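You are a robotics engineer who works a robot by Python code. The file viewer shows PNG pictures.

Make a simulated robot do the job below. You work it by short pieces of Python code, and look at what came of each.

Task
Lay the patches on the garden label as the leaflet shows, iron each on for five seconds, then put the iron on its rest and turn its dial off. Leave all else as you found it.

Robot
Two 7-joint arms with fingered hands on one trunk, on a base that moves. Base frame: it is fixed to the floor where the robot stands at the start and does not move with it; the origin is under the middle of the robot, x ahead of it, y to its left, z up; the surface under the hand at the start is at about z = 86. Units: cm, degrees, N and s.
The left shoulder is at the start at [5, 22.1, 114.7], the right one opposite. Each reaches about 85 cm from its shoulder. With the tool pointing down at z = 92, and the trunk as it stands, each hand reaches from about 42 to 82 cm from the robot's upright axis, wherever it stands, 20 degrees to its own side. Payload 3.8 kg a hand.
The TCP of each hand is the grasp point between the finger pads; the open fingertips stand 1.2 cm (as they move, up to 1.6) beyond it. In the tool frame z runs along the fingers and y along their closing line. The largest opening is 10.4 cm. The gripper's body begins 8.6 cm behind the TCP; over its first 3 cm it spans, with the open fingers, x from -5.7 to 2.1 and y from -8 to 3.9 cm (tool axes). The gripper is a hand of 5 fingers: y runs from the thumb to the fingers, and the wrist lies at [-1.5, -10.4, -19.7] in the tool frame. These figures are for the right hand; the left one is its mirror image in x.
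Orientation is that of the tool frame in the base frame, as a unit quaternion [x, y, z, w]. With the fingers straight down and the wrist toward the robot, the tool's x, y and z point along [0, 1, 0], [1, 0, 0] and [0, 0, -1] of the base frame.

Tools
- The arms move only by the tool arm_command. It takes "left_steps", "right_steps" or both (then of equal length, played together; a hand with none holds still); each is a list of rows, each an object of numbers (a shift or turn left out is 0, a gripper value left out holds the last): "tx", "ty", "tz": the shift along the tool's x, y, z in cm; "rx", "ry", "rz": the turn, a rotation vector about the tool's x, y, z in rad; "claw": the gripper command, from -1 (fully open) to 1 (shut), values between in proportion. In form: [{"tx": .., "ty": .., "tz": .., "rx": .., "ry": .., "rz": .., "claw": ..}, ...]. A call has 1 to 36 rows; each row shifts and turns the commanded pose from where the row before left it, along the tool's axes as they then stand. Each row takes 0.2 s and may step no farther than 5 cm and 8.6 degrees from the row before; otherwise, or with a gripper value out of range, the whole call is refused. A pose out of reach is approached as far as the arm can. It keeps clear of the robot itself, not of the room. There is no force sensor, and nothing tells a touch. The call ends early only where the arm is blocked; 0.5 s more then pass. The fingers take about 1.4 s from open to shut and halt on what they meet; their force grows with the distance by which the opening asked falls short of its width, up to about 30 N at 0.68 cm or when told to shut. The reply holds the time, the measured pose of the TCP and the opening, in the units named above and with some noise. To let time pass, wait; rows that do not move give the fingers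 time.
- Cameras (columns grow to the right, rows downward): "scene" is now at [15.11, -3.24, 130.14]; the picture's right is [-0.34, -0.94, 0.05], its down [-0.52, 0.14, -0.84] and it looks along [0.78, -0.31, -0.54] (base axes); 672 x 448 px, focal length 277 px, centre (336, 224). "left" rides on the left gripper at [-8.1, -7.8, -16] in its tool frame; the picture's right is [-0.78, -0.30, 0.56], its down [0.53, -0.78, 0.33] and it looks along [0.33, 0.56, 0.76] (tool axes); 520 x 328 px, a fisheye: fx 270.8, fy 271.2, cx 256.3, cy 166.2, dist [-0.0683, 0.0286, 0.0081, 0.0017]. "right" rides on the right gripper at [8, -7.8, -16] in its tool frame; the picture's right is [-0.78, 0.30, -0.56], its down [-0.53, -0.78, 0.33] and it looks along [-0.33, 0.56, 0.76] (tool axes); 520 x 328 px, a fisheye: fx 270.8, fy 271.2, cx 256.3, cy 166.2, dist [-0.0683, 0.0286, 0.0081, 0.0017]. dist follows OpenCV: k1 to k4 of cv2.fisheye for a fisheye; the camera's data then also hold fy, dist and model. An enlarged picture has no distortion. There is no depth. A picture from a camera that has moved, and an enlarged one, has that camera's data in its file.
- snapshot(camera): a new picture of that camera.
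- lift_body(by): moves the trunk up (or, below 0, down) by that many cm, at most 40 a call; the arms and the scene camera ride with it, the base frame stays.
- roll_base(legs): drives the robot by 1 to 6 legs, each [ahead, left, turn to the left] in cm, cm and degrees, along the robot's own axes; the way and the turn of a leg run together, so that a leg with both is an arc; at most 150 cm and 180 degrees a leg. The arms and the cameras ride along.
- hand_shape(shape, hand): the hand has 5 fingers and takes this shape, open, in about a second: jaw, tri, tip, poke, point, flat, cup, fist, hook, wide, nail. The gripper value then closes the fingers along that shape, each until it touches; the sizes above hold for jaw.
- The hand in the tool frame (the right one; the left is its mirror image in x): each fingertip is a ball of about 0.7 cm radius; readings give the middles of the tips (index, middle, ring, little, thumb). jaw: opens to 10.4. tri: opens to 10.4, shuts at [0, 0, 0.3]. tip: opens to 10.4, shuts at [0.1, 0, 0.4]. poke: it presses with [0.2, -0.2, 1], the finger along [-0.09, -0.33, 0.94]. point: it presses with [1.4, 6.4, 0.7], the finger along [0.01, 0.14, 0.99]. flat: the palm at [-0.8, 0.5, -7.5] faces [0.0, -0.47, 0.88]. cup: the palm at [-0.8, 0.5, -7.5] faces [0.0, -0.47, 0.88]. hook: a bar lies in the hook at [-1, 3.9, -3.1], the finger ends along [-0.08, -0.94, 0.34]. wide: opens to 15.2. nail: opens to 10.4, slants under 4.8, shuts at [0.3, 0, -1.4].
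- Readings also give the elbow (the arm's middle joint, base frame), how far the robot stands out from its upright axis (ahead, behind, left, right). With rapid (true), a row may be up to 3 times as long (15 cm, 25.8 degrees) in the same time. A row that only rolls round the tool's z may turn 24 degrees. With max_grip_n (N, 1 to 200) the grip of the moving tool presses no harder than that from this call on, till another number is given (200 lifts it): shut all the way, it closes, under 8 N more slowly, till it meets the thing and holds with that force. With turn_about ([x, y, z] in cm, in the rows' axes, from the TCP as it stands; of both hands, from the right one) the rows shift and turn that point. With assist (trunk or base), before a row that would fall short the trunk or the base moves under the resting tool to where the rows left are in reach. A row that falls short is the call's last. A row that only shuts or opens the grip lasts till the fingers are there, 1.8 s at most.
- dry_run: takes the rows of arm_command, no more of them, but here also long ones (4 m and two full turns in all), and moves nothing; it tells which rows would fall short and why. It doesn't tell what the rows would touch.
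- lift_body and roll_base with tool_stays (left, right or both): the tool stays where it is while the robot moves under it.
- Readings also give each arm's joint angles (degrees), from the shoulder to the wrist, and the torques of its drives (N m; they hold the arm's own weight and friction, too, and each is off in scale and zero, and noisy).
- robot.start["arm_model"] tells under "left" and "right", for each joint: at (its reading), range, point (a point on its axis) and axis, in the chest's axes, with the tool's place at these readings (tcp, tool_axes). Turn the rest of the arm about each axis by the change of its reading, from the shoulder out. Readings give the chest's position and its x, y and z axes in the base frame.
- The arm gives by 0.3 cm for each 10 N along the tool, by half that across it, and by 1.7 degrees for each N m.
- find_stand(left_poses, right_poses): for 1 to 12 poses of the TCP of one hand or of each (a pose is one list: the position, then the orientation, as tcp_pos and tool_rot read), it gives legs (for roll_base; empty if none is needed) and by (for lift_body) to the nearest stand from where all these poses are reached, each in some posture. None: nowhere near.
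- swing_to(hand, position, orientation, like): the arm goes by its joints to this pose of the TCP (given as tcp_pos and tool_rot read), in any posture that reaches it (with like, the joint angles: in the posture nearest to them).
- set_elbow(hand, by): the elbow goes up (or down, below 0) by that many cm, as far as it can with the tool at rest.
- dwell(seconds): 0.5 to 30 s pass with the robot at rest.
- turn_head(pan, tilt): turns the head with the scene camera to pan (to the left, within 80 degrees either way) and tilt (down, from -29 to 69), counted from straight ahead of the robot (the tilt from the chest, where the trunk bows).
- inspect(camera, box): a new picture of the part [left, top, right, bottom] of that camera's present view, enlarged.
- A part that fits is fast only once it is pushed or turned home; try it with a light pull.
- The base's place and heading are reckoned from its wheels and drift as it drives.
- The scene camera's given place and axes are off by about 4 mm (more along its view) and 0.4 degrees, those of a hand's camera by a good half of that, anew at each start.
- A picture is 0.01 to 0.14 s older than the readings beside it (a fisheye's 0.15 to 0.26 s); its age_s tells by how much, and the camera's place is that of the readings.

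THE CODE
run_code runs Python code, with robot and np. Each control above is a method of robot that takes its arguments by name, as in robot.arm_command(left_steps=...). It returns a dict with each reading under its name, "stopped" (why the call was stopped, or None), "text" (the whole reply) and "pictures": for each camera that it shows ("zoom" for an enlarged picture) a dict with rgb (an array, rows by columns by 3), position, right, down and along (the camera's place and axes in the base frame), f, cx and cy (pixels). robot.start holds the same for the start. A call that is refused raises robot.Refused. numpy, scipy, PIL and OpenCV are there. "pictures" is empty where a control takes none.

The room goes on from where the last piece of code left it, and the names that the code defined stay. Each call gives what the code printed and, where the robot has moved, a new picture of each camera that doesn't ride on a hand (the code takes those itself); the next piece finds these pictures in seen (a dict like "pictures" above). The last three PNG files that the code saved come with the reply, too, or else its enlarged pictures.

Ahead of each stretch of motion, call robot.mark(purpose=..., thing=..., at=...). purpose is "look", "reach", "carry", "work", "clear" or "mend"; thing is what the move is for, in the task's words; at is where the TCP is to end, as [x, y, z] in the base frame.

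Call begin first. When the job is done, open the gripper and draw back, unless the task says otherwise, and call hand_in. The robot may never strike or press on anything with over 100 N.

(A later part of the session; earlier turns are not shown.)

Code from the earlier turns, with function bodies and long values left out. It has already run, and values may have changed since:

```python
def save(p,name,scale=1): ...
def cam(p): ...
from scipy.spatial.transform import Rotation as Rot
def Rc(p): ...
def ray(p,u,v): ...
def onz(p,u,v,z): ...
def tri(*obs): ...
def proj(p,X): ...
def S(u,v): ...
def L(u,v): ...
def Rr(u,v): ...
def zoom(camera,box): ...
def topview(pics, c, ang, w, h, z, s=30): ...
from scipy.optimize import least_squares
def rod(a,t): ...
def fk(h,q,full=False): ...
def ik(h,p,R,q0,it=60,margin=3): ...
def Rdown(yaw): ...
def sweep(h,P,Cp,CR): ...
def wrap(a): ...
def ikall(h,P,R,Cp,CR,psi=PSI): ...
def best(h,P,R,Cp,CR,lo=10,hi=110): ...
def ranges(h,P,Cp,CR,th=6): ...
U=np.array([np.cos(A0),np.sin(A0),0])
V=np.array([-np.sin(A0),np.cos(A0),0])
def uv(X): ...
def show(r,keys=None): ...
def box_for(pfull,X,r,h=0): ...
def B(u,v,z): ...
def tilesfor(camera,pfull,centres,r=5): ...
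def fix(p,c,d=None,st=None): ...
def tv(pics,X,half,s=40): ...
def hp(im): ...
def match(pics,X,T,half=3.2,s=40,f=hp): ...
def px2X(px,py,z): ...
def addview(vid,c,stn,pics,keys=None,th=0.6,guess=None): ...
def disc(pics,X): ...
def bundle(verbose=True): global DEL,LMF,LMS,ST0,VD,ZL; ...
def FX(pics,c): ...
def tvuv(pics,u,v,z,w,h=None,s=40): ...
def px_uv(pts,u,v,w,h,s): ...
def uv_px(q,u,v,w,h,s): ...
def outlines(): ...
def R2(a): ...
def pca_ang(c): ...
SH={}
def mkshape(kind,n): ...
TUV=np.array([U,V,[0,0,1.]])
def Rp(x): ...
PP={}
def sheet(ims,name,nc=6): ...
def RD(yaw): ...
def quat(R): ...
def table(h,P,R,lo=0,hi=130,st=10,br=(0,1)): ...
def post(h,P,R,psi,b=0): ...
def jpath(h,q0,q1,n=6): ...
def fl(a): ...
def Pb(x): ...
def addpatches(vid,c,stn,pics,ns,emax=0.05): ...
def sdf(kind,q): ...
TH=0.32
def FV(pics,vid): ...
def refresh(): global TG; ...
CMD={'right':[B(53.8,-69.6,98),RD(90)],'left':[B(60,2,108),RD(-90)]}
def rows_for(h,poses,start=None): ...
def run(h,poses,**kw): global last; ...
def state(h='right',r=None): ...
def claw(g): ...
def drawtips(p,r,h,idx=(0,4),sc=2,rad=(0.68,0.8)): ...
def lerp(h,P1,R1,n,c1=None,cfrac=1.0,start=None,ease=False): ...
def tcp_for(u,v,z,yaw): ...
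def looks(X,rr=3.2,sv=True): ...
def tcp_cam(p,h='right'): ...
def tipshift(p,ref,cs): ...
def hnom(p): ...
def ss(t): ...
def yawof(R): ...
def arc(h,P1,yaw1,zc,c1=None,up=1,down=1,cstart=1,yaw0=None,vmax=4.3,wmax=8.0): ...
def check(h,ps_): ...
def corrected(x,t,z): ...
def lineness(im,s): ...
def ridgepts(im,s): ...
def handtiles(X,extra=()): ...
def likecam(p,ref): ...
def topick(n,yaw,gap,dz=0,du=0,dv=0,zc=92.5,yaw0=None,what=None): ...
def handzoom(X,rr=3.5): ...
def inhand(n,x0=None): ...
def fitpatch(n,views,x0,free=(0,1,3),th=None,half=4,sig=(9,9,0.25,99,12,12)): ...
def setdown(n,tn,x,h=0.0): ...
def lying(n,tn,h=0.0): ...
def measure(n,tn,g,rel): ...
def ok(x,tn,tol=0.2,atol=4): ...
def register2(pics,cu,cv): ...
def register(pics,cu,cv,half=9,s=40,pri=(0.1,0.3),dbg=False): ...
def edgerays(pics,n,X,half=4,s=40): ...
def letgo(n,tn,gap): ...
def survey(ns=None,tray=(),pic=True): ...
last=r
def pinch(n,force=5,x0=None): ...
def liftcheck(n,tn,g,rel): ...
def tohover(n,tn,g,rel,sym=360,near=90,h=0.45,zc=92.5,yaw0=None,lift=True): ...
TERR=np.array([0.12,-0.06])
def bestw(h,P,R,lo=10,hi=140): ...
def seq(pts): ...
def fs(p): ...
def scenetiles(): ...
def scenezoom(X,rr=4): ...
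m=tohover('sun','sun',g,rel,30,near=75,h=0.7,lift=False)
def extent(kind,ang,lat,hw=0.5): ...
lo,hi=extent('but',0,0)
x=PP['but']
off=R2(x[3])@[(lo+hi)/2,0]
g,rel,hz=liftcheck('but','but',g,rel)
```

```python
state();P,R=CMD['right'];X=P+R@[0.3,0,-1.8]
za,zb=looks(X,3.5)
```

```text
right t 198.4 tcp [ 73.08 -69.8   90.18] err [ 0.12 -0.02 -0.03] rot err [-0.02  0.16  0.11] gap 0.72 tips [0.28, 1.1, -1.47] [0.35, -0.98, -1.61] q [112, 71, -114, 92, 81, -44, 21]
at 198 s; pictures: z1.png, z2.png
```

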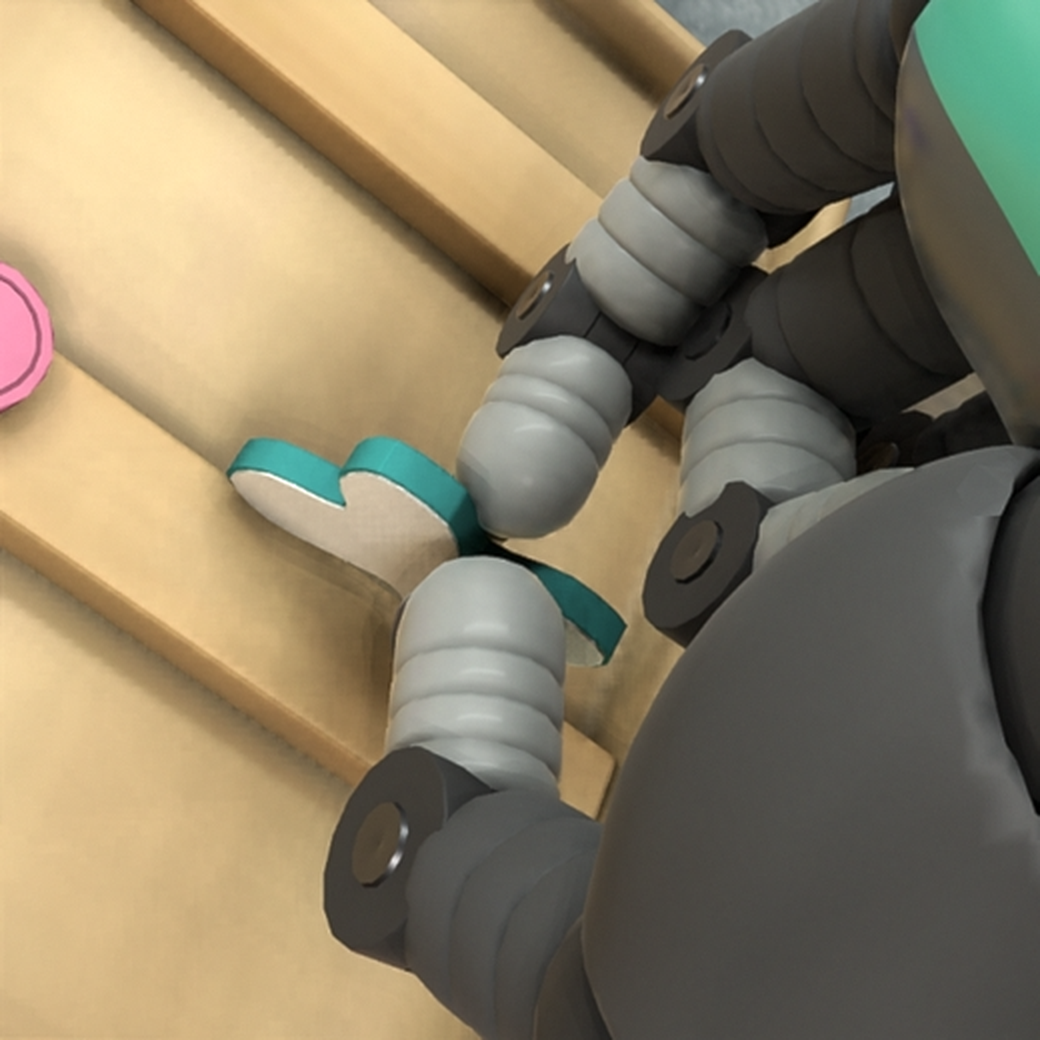

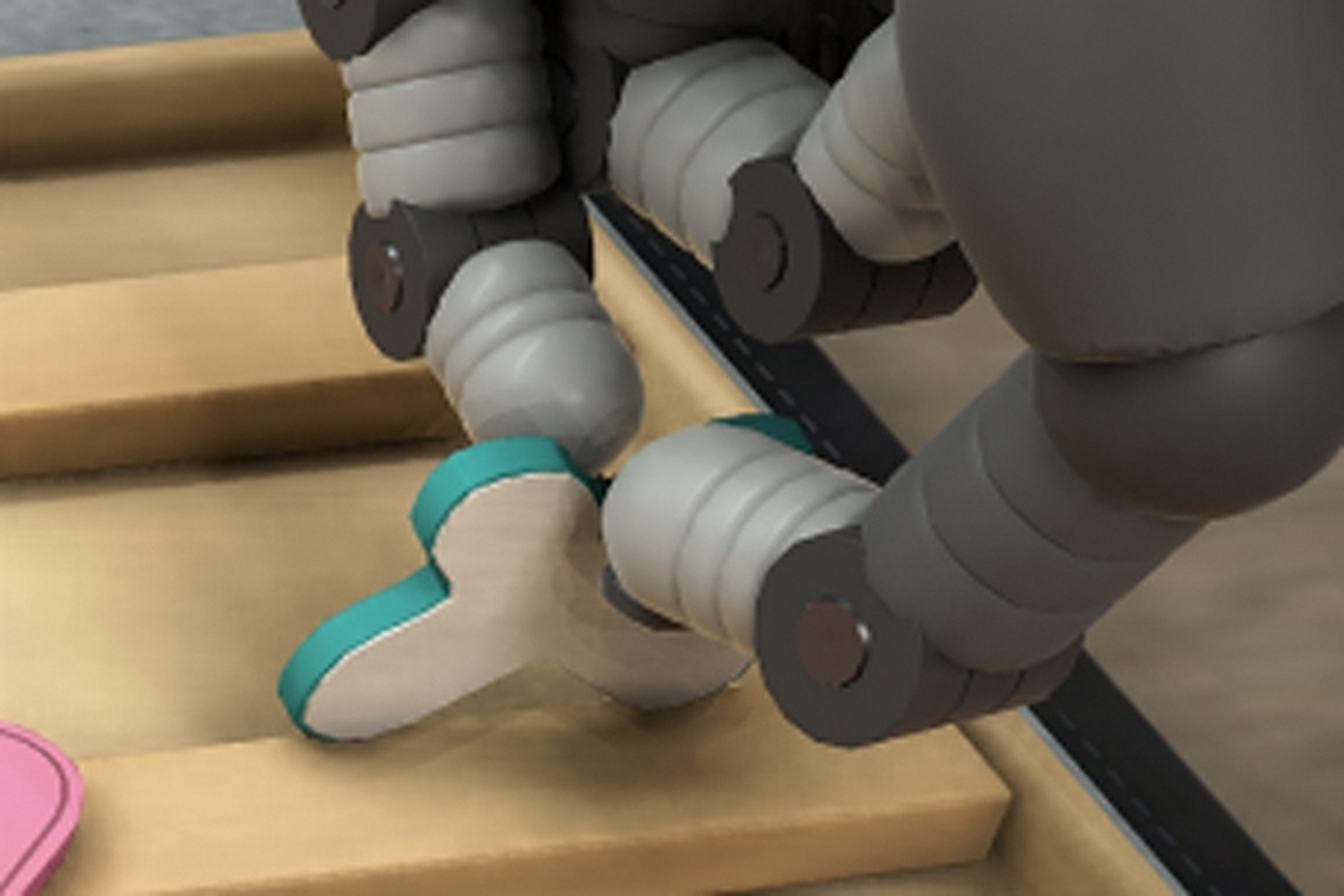

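```python
so,si=scenetiles();a=fix(hnom(za),'right');b=likecam(zb,so[0]);Pt,Rt=CMD['right']
X,e=tri((a,343/2,503/2),(b,449/2,595/2));print('notch',uv(X),Rt.T@(X-Pt),e)
for nm,pa_,pb_ in [('index',(528,468),(567,400)),('thumb',(480,640),(690,512))]:
    X,e=tri((a,pa_[0]/2,pa_[1]/2),(b,pb_[0]/2,pb_[1]/2));print(nm,uv(X),Rt.T@(X-Pt),e)
ua=[(231,476),(245,471),(275,478),(310,494),(343,503),(341,478),(355,472),(390,480),(425,500),(450,530),(459,553),(240,495),(280,527),(330,556),(370,580),(398,602),(567,620),(590,640),(604,663),(585,666)]
ub=[(449,595),(400,622),(350,653),(315,690),(303,725),(320,738),(360,738),(420,718),(480,685),(530,660),(435,555),(445,520),(480,488),(525,474),(570,475),(597,497),(640,708),(600,690),(700,695),(750,663)]
ta=[(247,440),(285,443),(320,455),(341,466),(365,440),(390,437),(430,457),(465,490),(625,625),(590,590),(560,572)]
tb=[(279,690),(295,650),(340,612),(400,580),(412,515),(430,478),(480,445),(525,436),(560,443),(712,420),(760,414),(795,422)]
obs=[(a,ua,-TH),(b,ub,-TH),(a,ta,0),(b,tb,0)]
def resb(y):
    R=Rot.from_rotvec(y[3:]).as_matrix();r=[]
    for p,pts,zz in obs:
        o=TUV@p['position'];d=np.array([TUV@ray(p,q[0]/2,q[1]/2)[1] for q in pts]);ol=R.T@(o-y[:3]);dl=d@R
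        r.append(sdf('but',(ol+dl*((zz-ol[2])/dl[:,2])[:,None])[:,:2]))
    return np.concatenate(r)
bestf=None
for tilt in (70,85,100):
  for hd in (-10,5,20):
    R0=Rot.from_euler('ZY',[hd,tilt],degrees=True);s=least_squares(resb,np.r_[73.0,-69.5,91.0,R0.as_rotvec()],loss='soft_l1',f_scale=0.05)
    if bestf is None or s.cost<bestf.cost: bestf=s
y=bestf.x;Rb=Rot.from_rotvec(y[3:]).as_matrix();print(y[:3],np.median(np.abs(bestf.fun)),'axes (head, left, face)',Rb.T)
C=np.c_[SH['but']['c'],np.zeros(len(SH['but']['c']))]@Rb.T+y[:3];print('lowest',C[C[:,1]>y[1]][C[C[:,1]>y[1]][:,2].argmin()],C[C[:,1]<y[1]][C[C[:,1]<y[1]][:,2].argmin()],'highest',C[:,2].max())
for nm,q in (('index',[0.28,0.95,-2.0]),('thumb',[0.3,-1.05,-2.1])): print(nm,'in the patch frame',Rb.T@(uv(Pt+Rt@q)-y[:3]))
```

```text
notch [ 73.11 -68.33  90.89] [ 1.42  0.27 -0.68] [0.1 0.1]
index [ 74.01 -69.48  92.04] [ 0.21  1.07 -1.83] [0.09 0.09]
thumb [ 72.12 -69.56  92.24] [ 0.29 -0.81 -2.03] [0.01 0.01]
[ 73.46 -69.58  90.7 ] 0.07881526187351753 axes (head, left, face) [[ 0.13  0.06 -0.99]
 [ 0.06  1.    0.07]
 [ 0.99 -0.07  0.12]]
lowest [ 73.74 -68.35  89.17] [ 73.55 -71.    89.22] highest 92.28622425769012
index in the patch frame [-1.43  0.29  0.59]
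thumb in the patch frame [-1.79  0.02 -1.36]
at 198 s; pictures: 778_zoom.png, 779_zoom.png, 780_zoom.png
```

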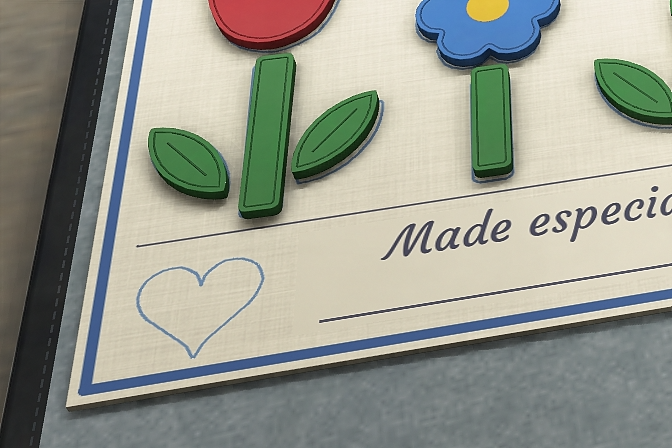

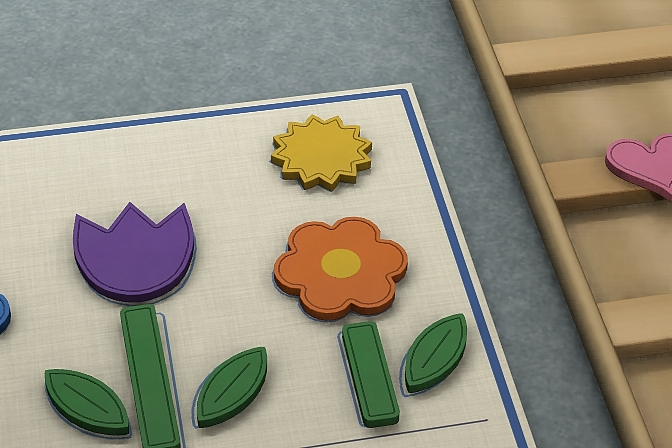

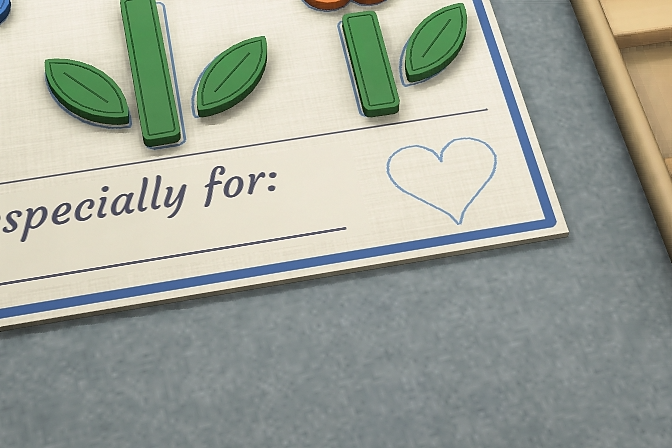

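```python
P,R=CMD['right'];robot.mark(purpose='mend',thing='butterfly patch',at=fl(P))
run('right',[(P,R,1.0),(P,R,None),(P,R,None)]);state()
za,zb=looks(P+R@[0.3,0,-1.3],3.5)
```

```text
right t 199.5 tcp [ 72.86 -69.58  90.2 ] err [-0.1   0.19 -0.01] rot err [-0.02  0.16  0.11] gap 0.18 tips [0.38, 0.76, -1.4] [0.28, -0.73, -1.57] q [112, 71, -114, 92, 81, -44, 21]
at 199 s; pictures: scene, z1.png, z2.png
```

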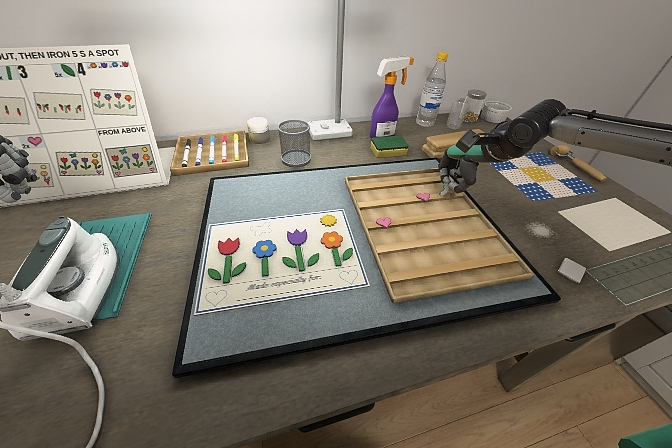

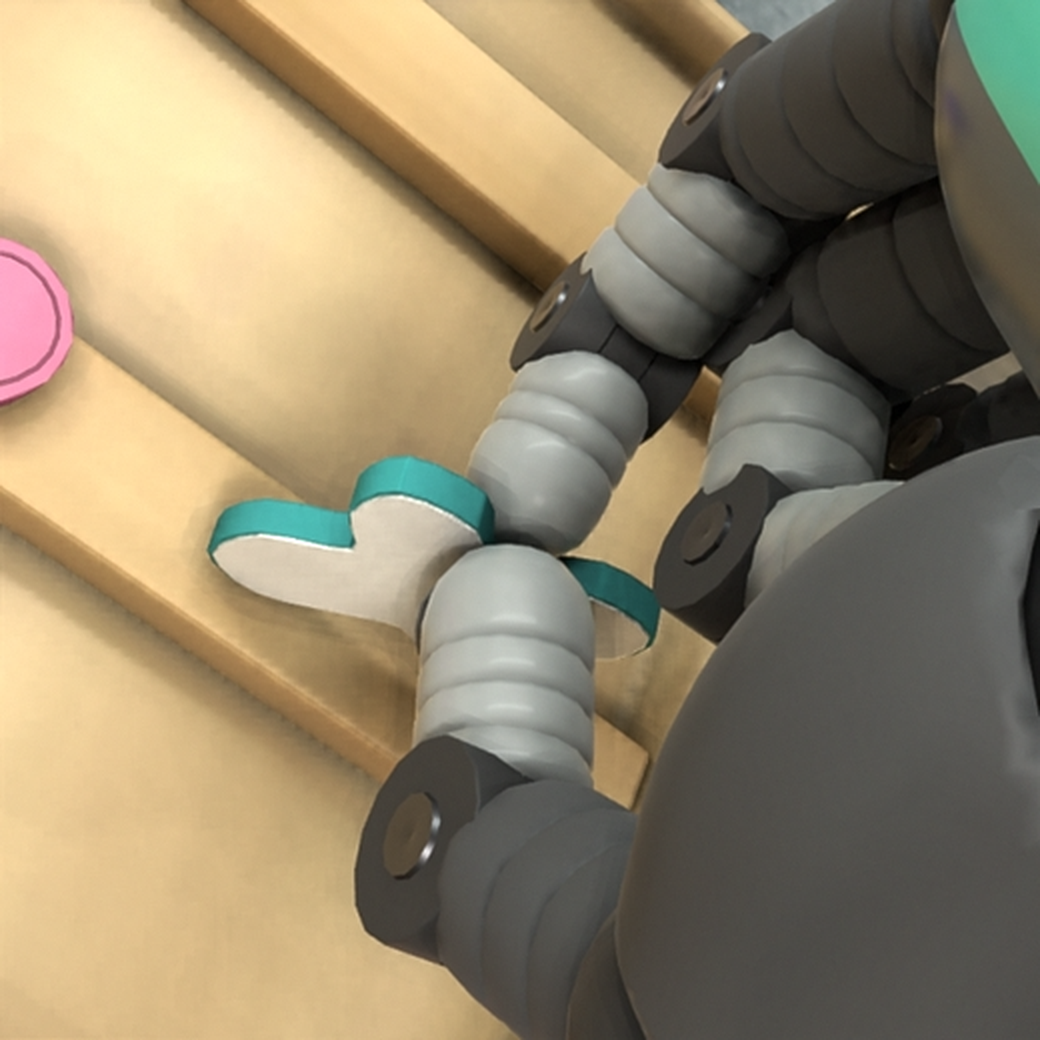

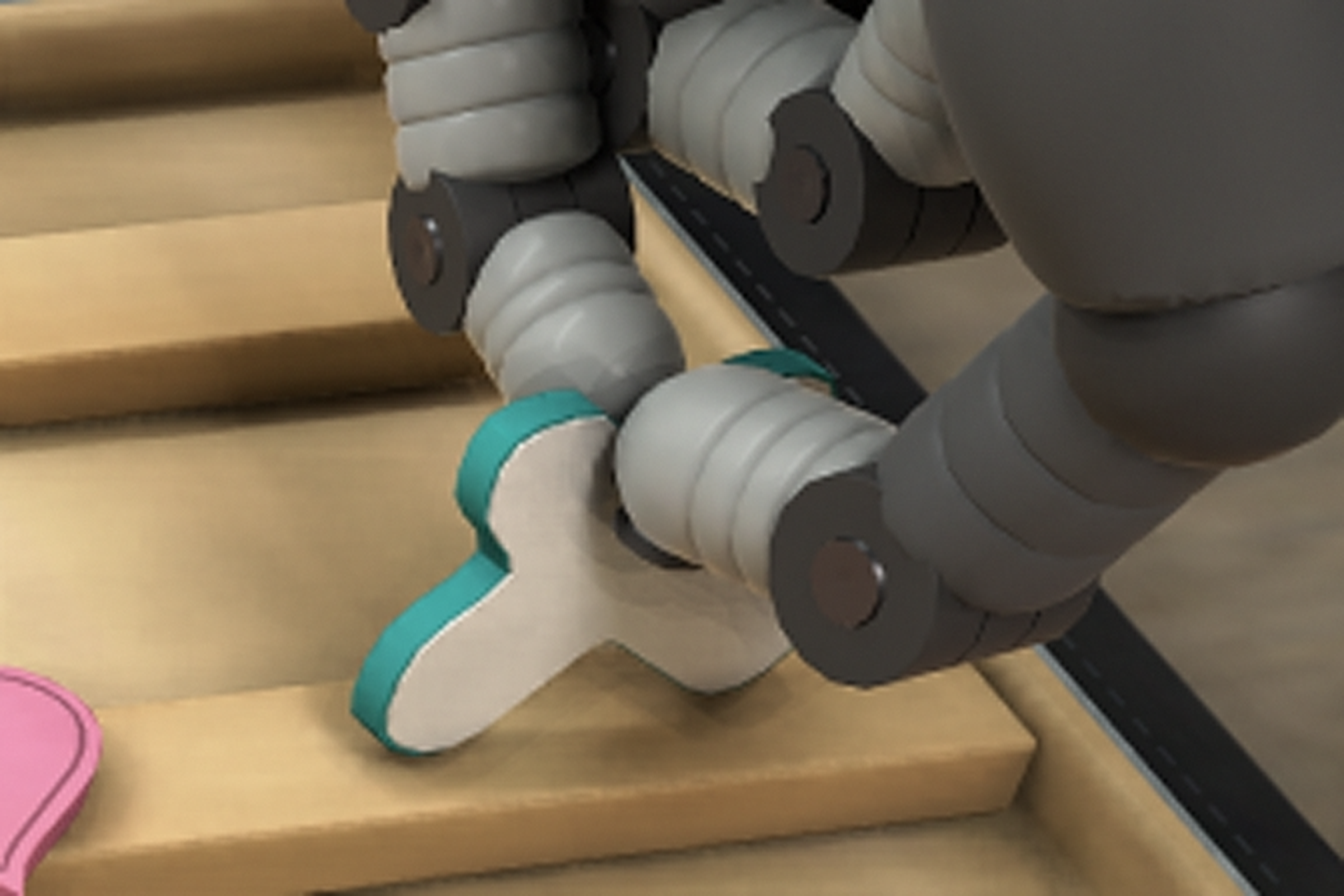

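```python
P,R=CMD['right'];run('right',[(P+[0,0,.5],R,None),(P+[0,0,1.2],R,None),(P+[0,0,1.6],R,None),(P+[0,0,1.6],R,None)]);state()
P,R=CMD['right'];za,zb=looks(P+R@[0.3,0,-1.3],3.5)
```

```text
right t 200.4 tcp [ 72.97 -69.75  91.78] err [ 0.01  0.02 -0.03] rot err [-0.21  0.3  -0.05] gap 0.18 tips [0.38, 0.76, -1.4] [0.28, -0.73, -1.57] q [113, 71, -112, 92, 82, -46, 20]
at 200 s; pictures: scene, z1.png, z2.png
```

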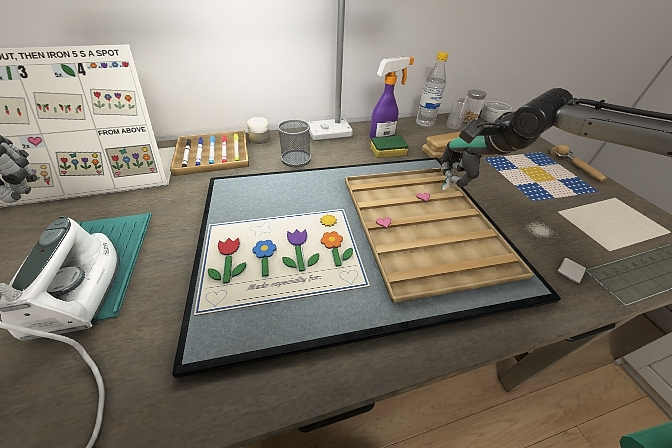

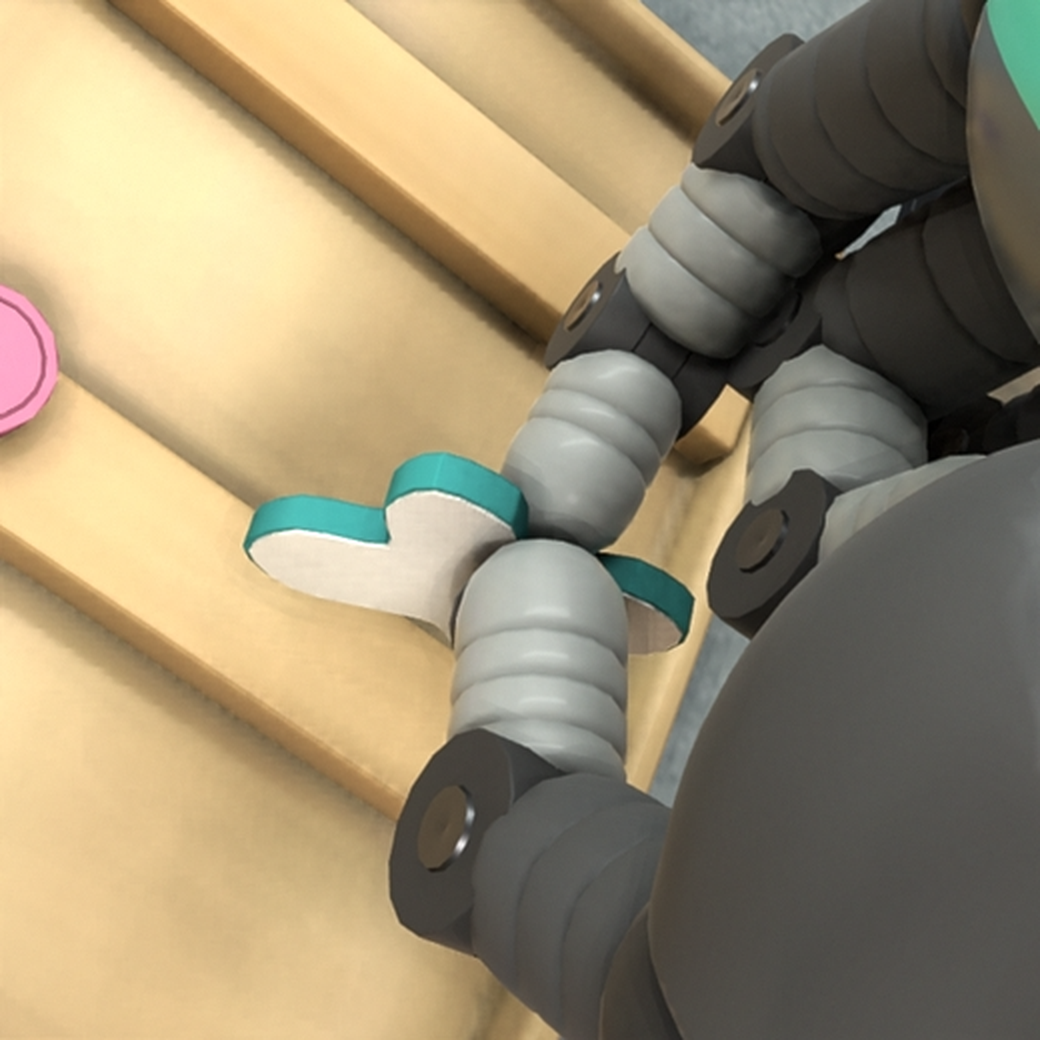

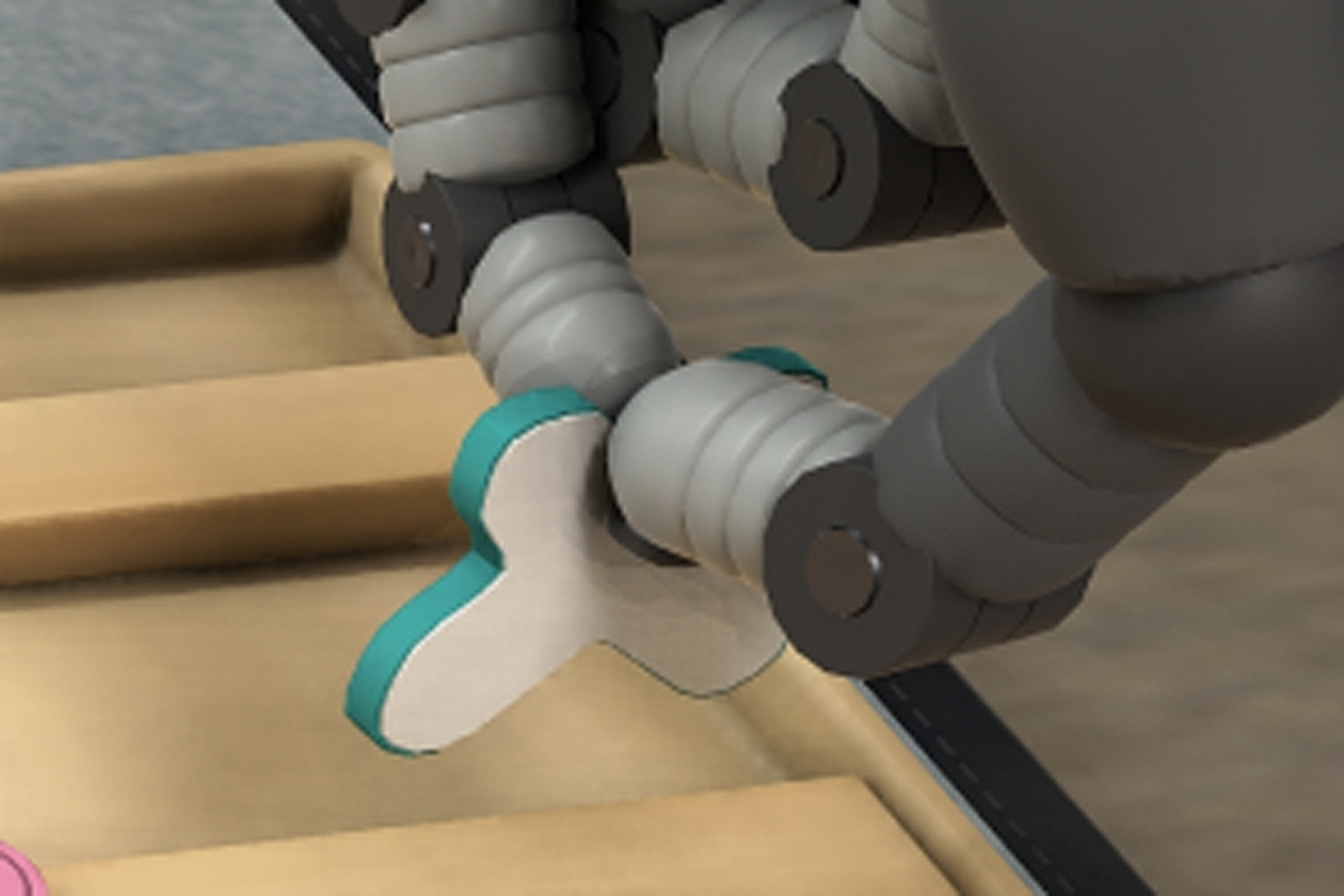

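```python
so,si=scenetiles();a=fix(hnom(za),'right');b=likecam(zb,so[0]);Pt,Rt=CMD['right']
ua=[(248,550),(258,537),(285,531),(330,535),(388,543),(388,515),(400,497),(425,490),(460,497),(495,516),(520,535),(270,573),(320,597),(370,611),(420,619),(445,635),(630,598),(660,612),(683,638),(670,649),(640,654)]
ta=[(246,540),(255,512),(280,497),(320,496),(383,509),(395,470),(420,456),(450,453),(490,466),(520,492),(610,553),(650,564),(692,598)]
ub=[(502,568),(460,608),(410,650),(385,700),(385,735),(410,751),(450,745),(500,712),(550,672),(600,640),(650,670),(700,695),(745,680),(783,645),(482,510),(495,460),(530,428),(590,412)]
tb=[(346,705),(360,660),(400,610),(470,550),(450,490),(465,435),(510,397),(560,386),(730,355),(775,346),(820,365)]
obs=[(a,ua,-TH),(b,ub,-TH),(a,ta,0),(b,tb,0)]
def resb2(y):
    R=Rot.from_rotvec(y[3:6]).as_matrix();r=[]
    for p,pts,zz in obs:
        o=TUV@p['position']+(y[6:9] if p is b else 0);d=np.array([TUV@ray(p,q[0]/2,q[1]/2)[1] for q in pts]);ol=R.T@(o-y[:3]);dl=d@R
        r.append(sdf('but',(ol+dl*((zz-ol[2])/dl[:,2])[:,None])[:,:2]))
    return np.r_[np.concatenate(r),y[6:9]*0.3]
bestf=None
for tilt in (85,100):
  for hd in (0,15):
    R0=Rot.from_euler('ZY',[hd,tilt],degrees=True);s=least_squares(resb2,np.r_[73.1,-69.5,92.4,R0.as_rotvec(),0,0,0],loss='soft_l1',f_scale=0.05)
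    if bestf is None or s.cost<bestf.cost: bestf=s
y=bestf.x;Rb=Rot.from_rotvec(y[3:6]).as_matrix();print(y[:3],y[6:],np.median(np.abs(bestf.fun)))
Bt=Rt.T@(TUV.T@y[:3]-Pt);BR=Rt.T@TUV.T@Rb;print('in tool',Bt,'axes (head,left,face)',BR.T)
c=SH['but']['c'];wl=c[c[:,1]>0][c[c[:,1]>0][:,0].argmax()];wr=c[c[:,1]<0][c[c[:,1]<0][:,0].argmax()];print(wl,wr,c[:,0].min())
for w in (wl,wr): print('wing tip in tool',Bt+BR@np.r_[w,-TH])
```

```text
[ 72.78 -69.22  92.84] [ 0.2  -0.02  0.09] 0.034048813741516214
in tool [ 0.57 -0.13 -1.03] axes (head,left,face) [[ 0.1  -0.11  0.99]
 [ 0.99 -0.02 -0.1 ]
 [ 0.03  0.99  0.1 ]]
[1.62 1.14] [ 1.39 -1.51] -1.66
wing tip in tool [ 1.85 -0.65  0.42]
wing tip in tool [-0.8  -0.57  0.47]
at 200 s; pictures: 794_zoom.png, 795_zoom.png, 796_zoom.png
```

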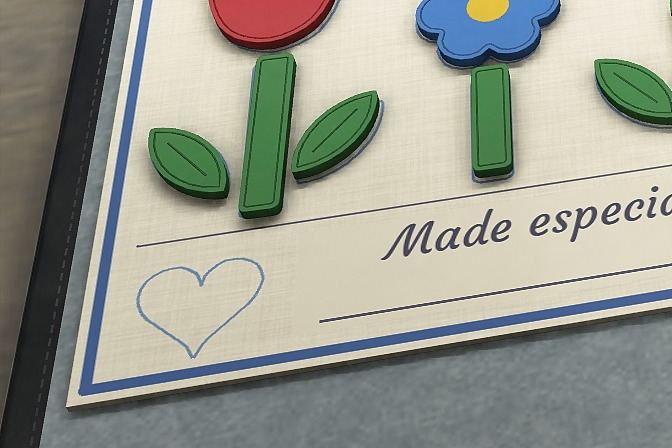

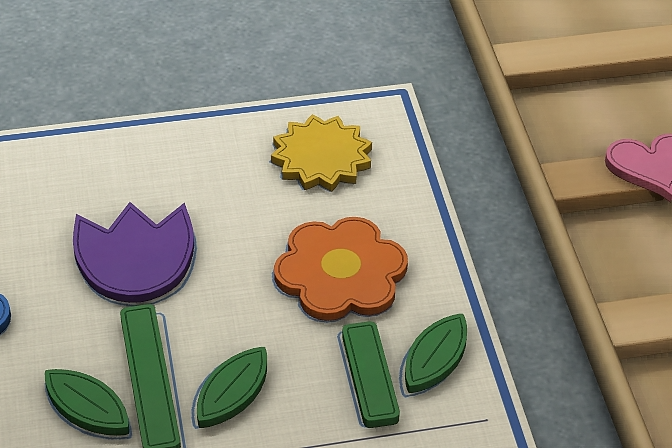

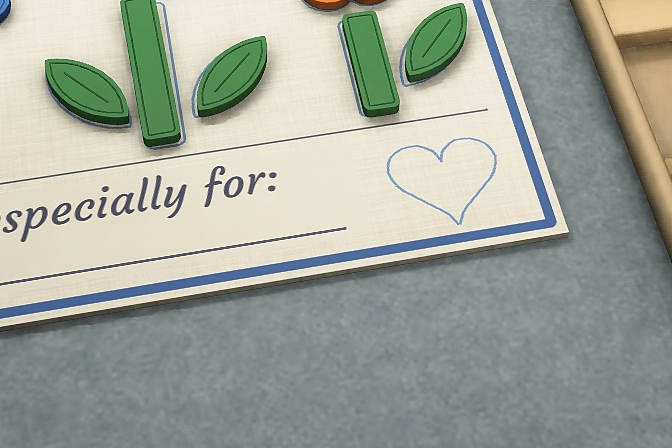

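```python
t=TG['but'];mid=t[:2]+R2(20)@((wl+wr)/2);yaw=13.3;R=RD(yaw)
P=B(mid[0]-TERR[0],mid[1]-TERR[1],89.5)-R@[0.52,-0.61,0]
robot.mark(purpose='carry',thing='butterfly patch',at=fl(P))
ps_=arc('right',P+[0,0,.3],yaw,92.3,up=0,down=1,vmax=3.6)+[(P,R,None)]*2
assert check('right',ps_);run('right',ps_);state()
za,zb=looks(P+R@[0.3,0,-0.3],3.5)
ht=handtiles(P+[0,0,-1.2]);ho,hi=register(ht,*t[:2]);print(hi)
```

```text
right t 204.0 tcp [ 72.26 -27.78  89.45] err [ 0.05  0.02 -0.05] rot err [-0.04  0.16 -0.25] gap 0.18 tips [0.38, 0.76, -1.4] [0.28, -0.73, -1.57] q [109, 18, -111, 89, 64, -55, 71]
(array([ 0.11, -0.21,  0.03, -0.01,  0.01, -0.31]), 216, 239, 0.0044298344382475595)
at 204 s; pictures: scene, z1.png, z2.png
```

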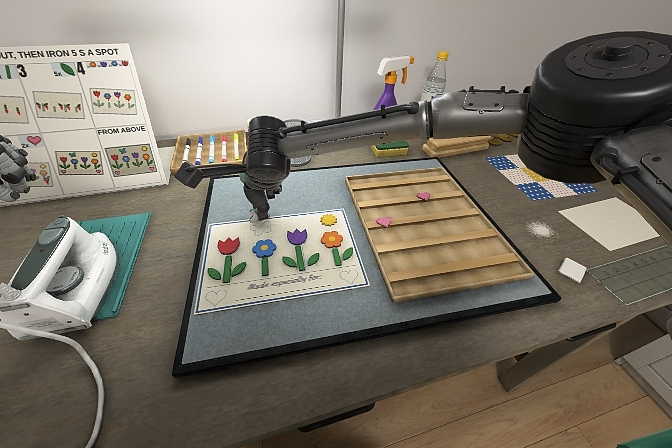

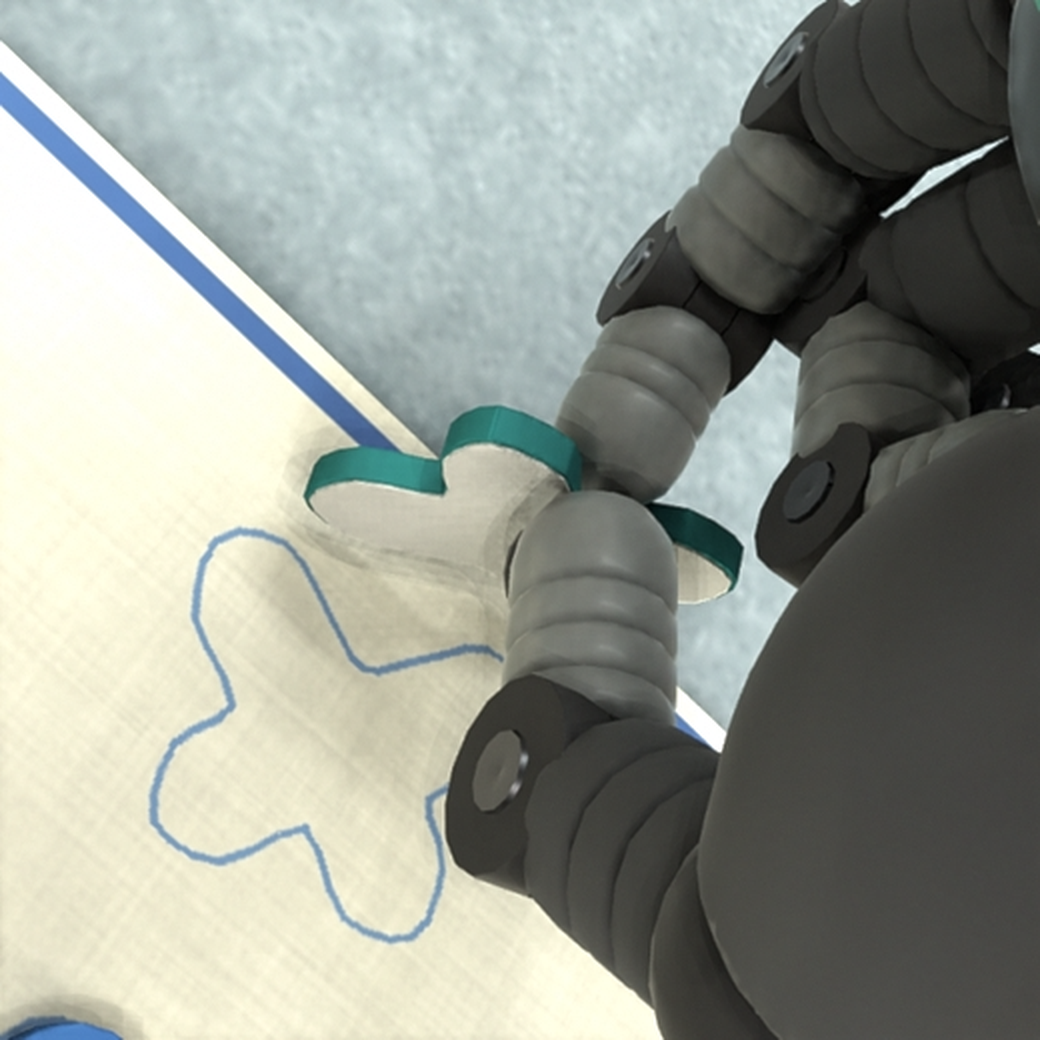

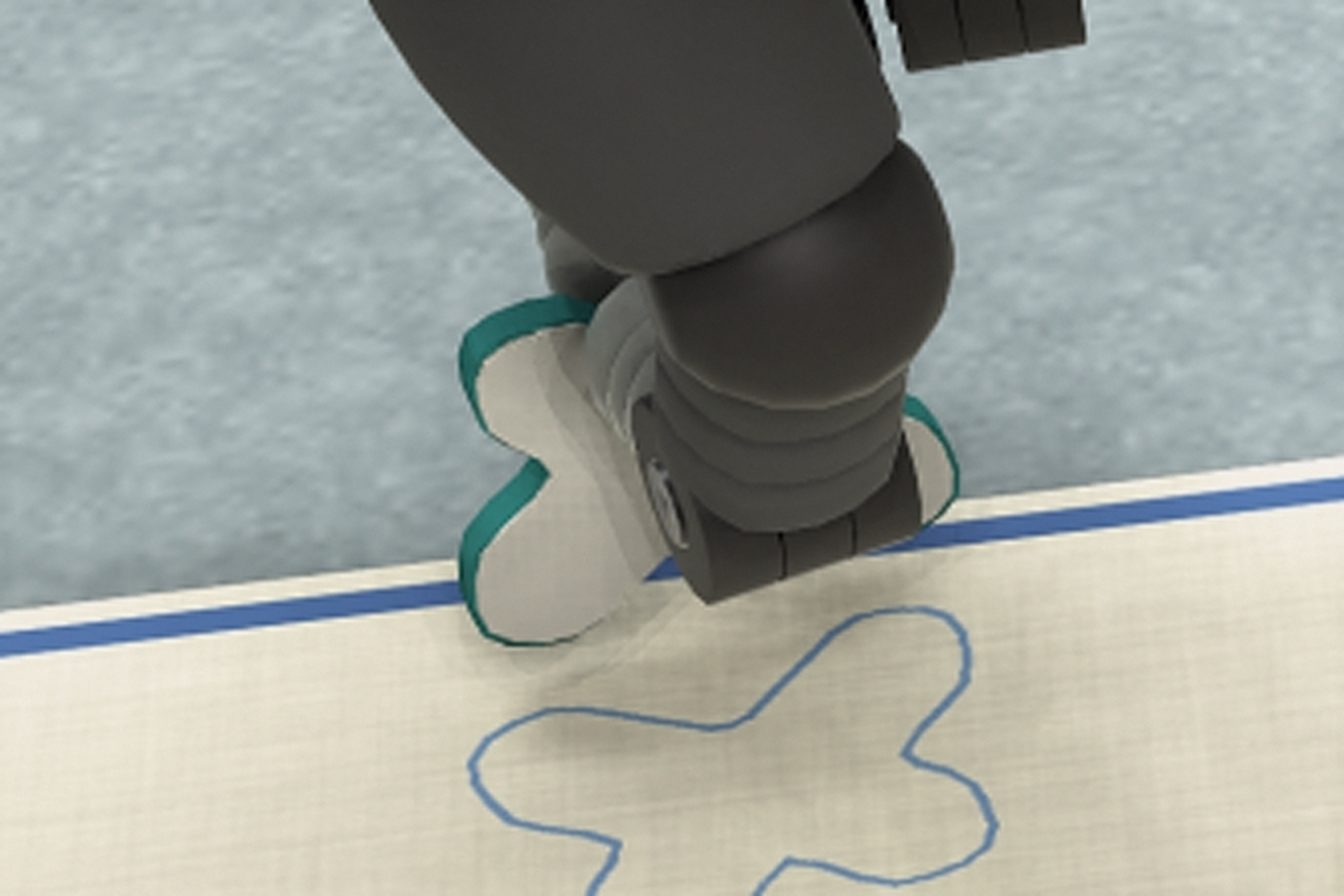

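```python
so,si=scenetiles();a=likecam(za,ho[0]);b=likecam(zb,so[0]);Pt,Rt=CMD['right']
ua=[(308,502),(318,488),(345,481),(390,486),(443,494),(443,465),(455,450),(480,443),(515,450),(550,468),(575,488),(330,524),(678,546),(710,560),(731,585),(715,599),(685,603)]
ta=[(305,492),(315,462),(340,449),(380,448),(440,461),(450,425),(475,408),(505,405),(545,420),(572,445),(660,503),(700,513),(742,545)]
ub=[(548,474),(510,520),(480,560),(473,600),(490,635),(530,643),(575,634),(620,598),(500,440),(478,385),(495,355),(540,331),(585,323),(905,415),(935,430),(953,470),(945,505),(925,524)]
tb=[(459,570),(470,530),(500,495),(530,458),(459,360),(475,325),(520,303),(560,294),(908,394),(935,408)]
obs=[(a,ua,-TH),(b,ub,-TH),(a,ta,0),(b,tb,0)]
x0=np.r_[uv(Pt+Rt@Bt),Rot.from_matrix(TUV@Rt@BR).as_rotvec(),0,0,0]
s=least_squares(lambda y:np.r_[resb2(y),y[6:9]*1.5],x0,loss='soft_l1',f_scale=0.05);y=s.x;Rb=Rot.from_rotvec(y[3:6]).as_matrix()
print(x0[:3],y[:3],y[6:],np.median(np.abs(s.fun)),Rb.T)
for w in (wl,wr): print('wing tip',y[:3]+Rb@np.r_[w,-TH],'target',t[:2]+R2(20)@w)
```

```text
[ 71.94 -27.28  90.53] [ 72.27 -27.63  90.25] [0.02 0.04 0.02] 0.032971673941168275 [[-0.11  0.06 -0.99]
 [-0.24  0.97  0.08]
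 [ 0.96  0.25 -0.1 ]]
wing tip [ 71.5  -26.51  88.77] target [ 71.26 -26.22]
wing tip [ 72.16 -29.09  88.78] target [ 71.95 -28.79]
at 204 s; pictures: 810_zoom.png, 811_zoom.png, 812_zoom.png
```

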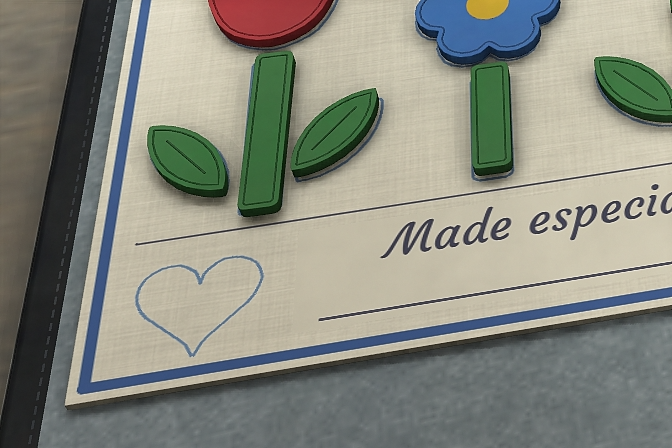

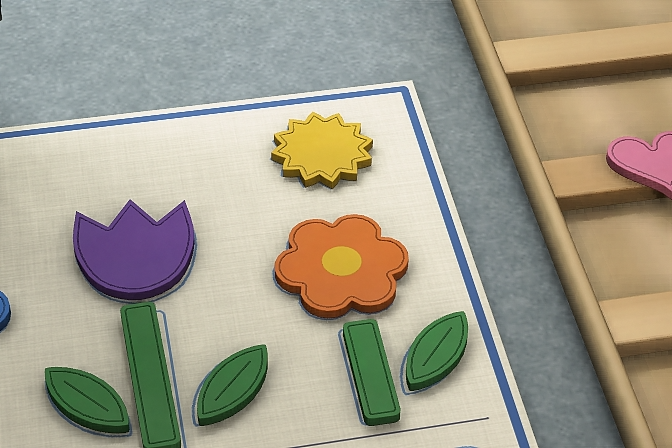

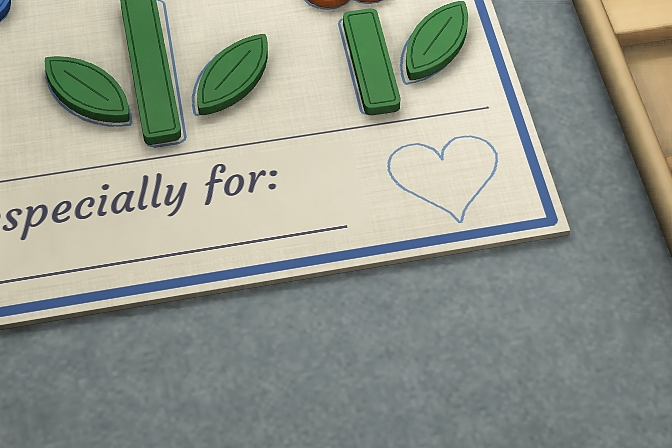

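```python
P,R=CMD['right'];P1=P-0.22*U+0.3*V-[0,0,0.66];Y=R[:,1]
robot.mark(purpose='mend',thing='butterfly patch',at=fl(P1-2*Y))
run('right',[(P1+[0,0,.3],R,None),(P1,R,None),(P1-0.15*Y-[0,0,.03],R,None)])
run('right',[(P1-0.3*Y,R,claw(0.9)),(P1-0.6*Y,R,None),(P1-0.9*Y-[0,0,.1],R,None),(P1-1.1*Y-[0,0,.2],R,None),(P1-1.1*Y-[0,0,.2],R,None)]);state()
za,zb=looks(P1+R@[0.3,-0.8,-0.3],3.5)
```

```text
right t 206.4 tcp [ 70.9  -27.72  88.58] err [-0.01  0.04 -0.06] rot err [-0.04  0.16 -0.25] gap 0.94 tips [0.3, 1.22, -1.41] [0.26, -1.21, -1.53] q [108, 18, -111, 92, 62, -56, 74]
at 206 s; pictures: scene, z1.png, z2.png
```

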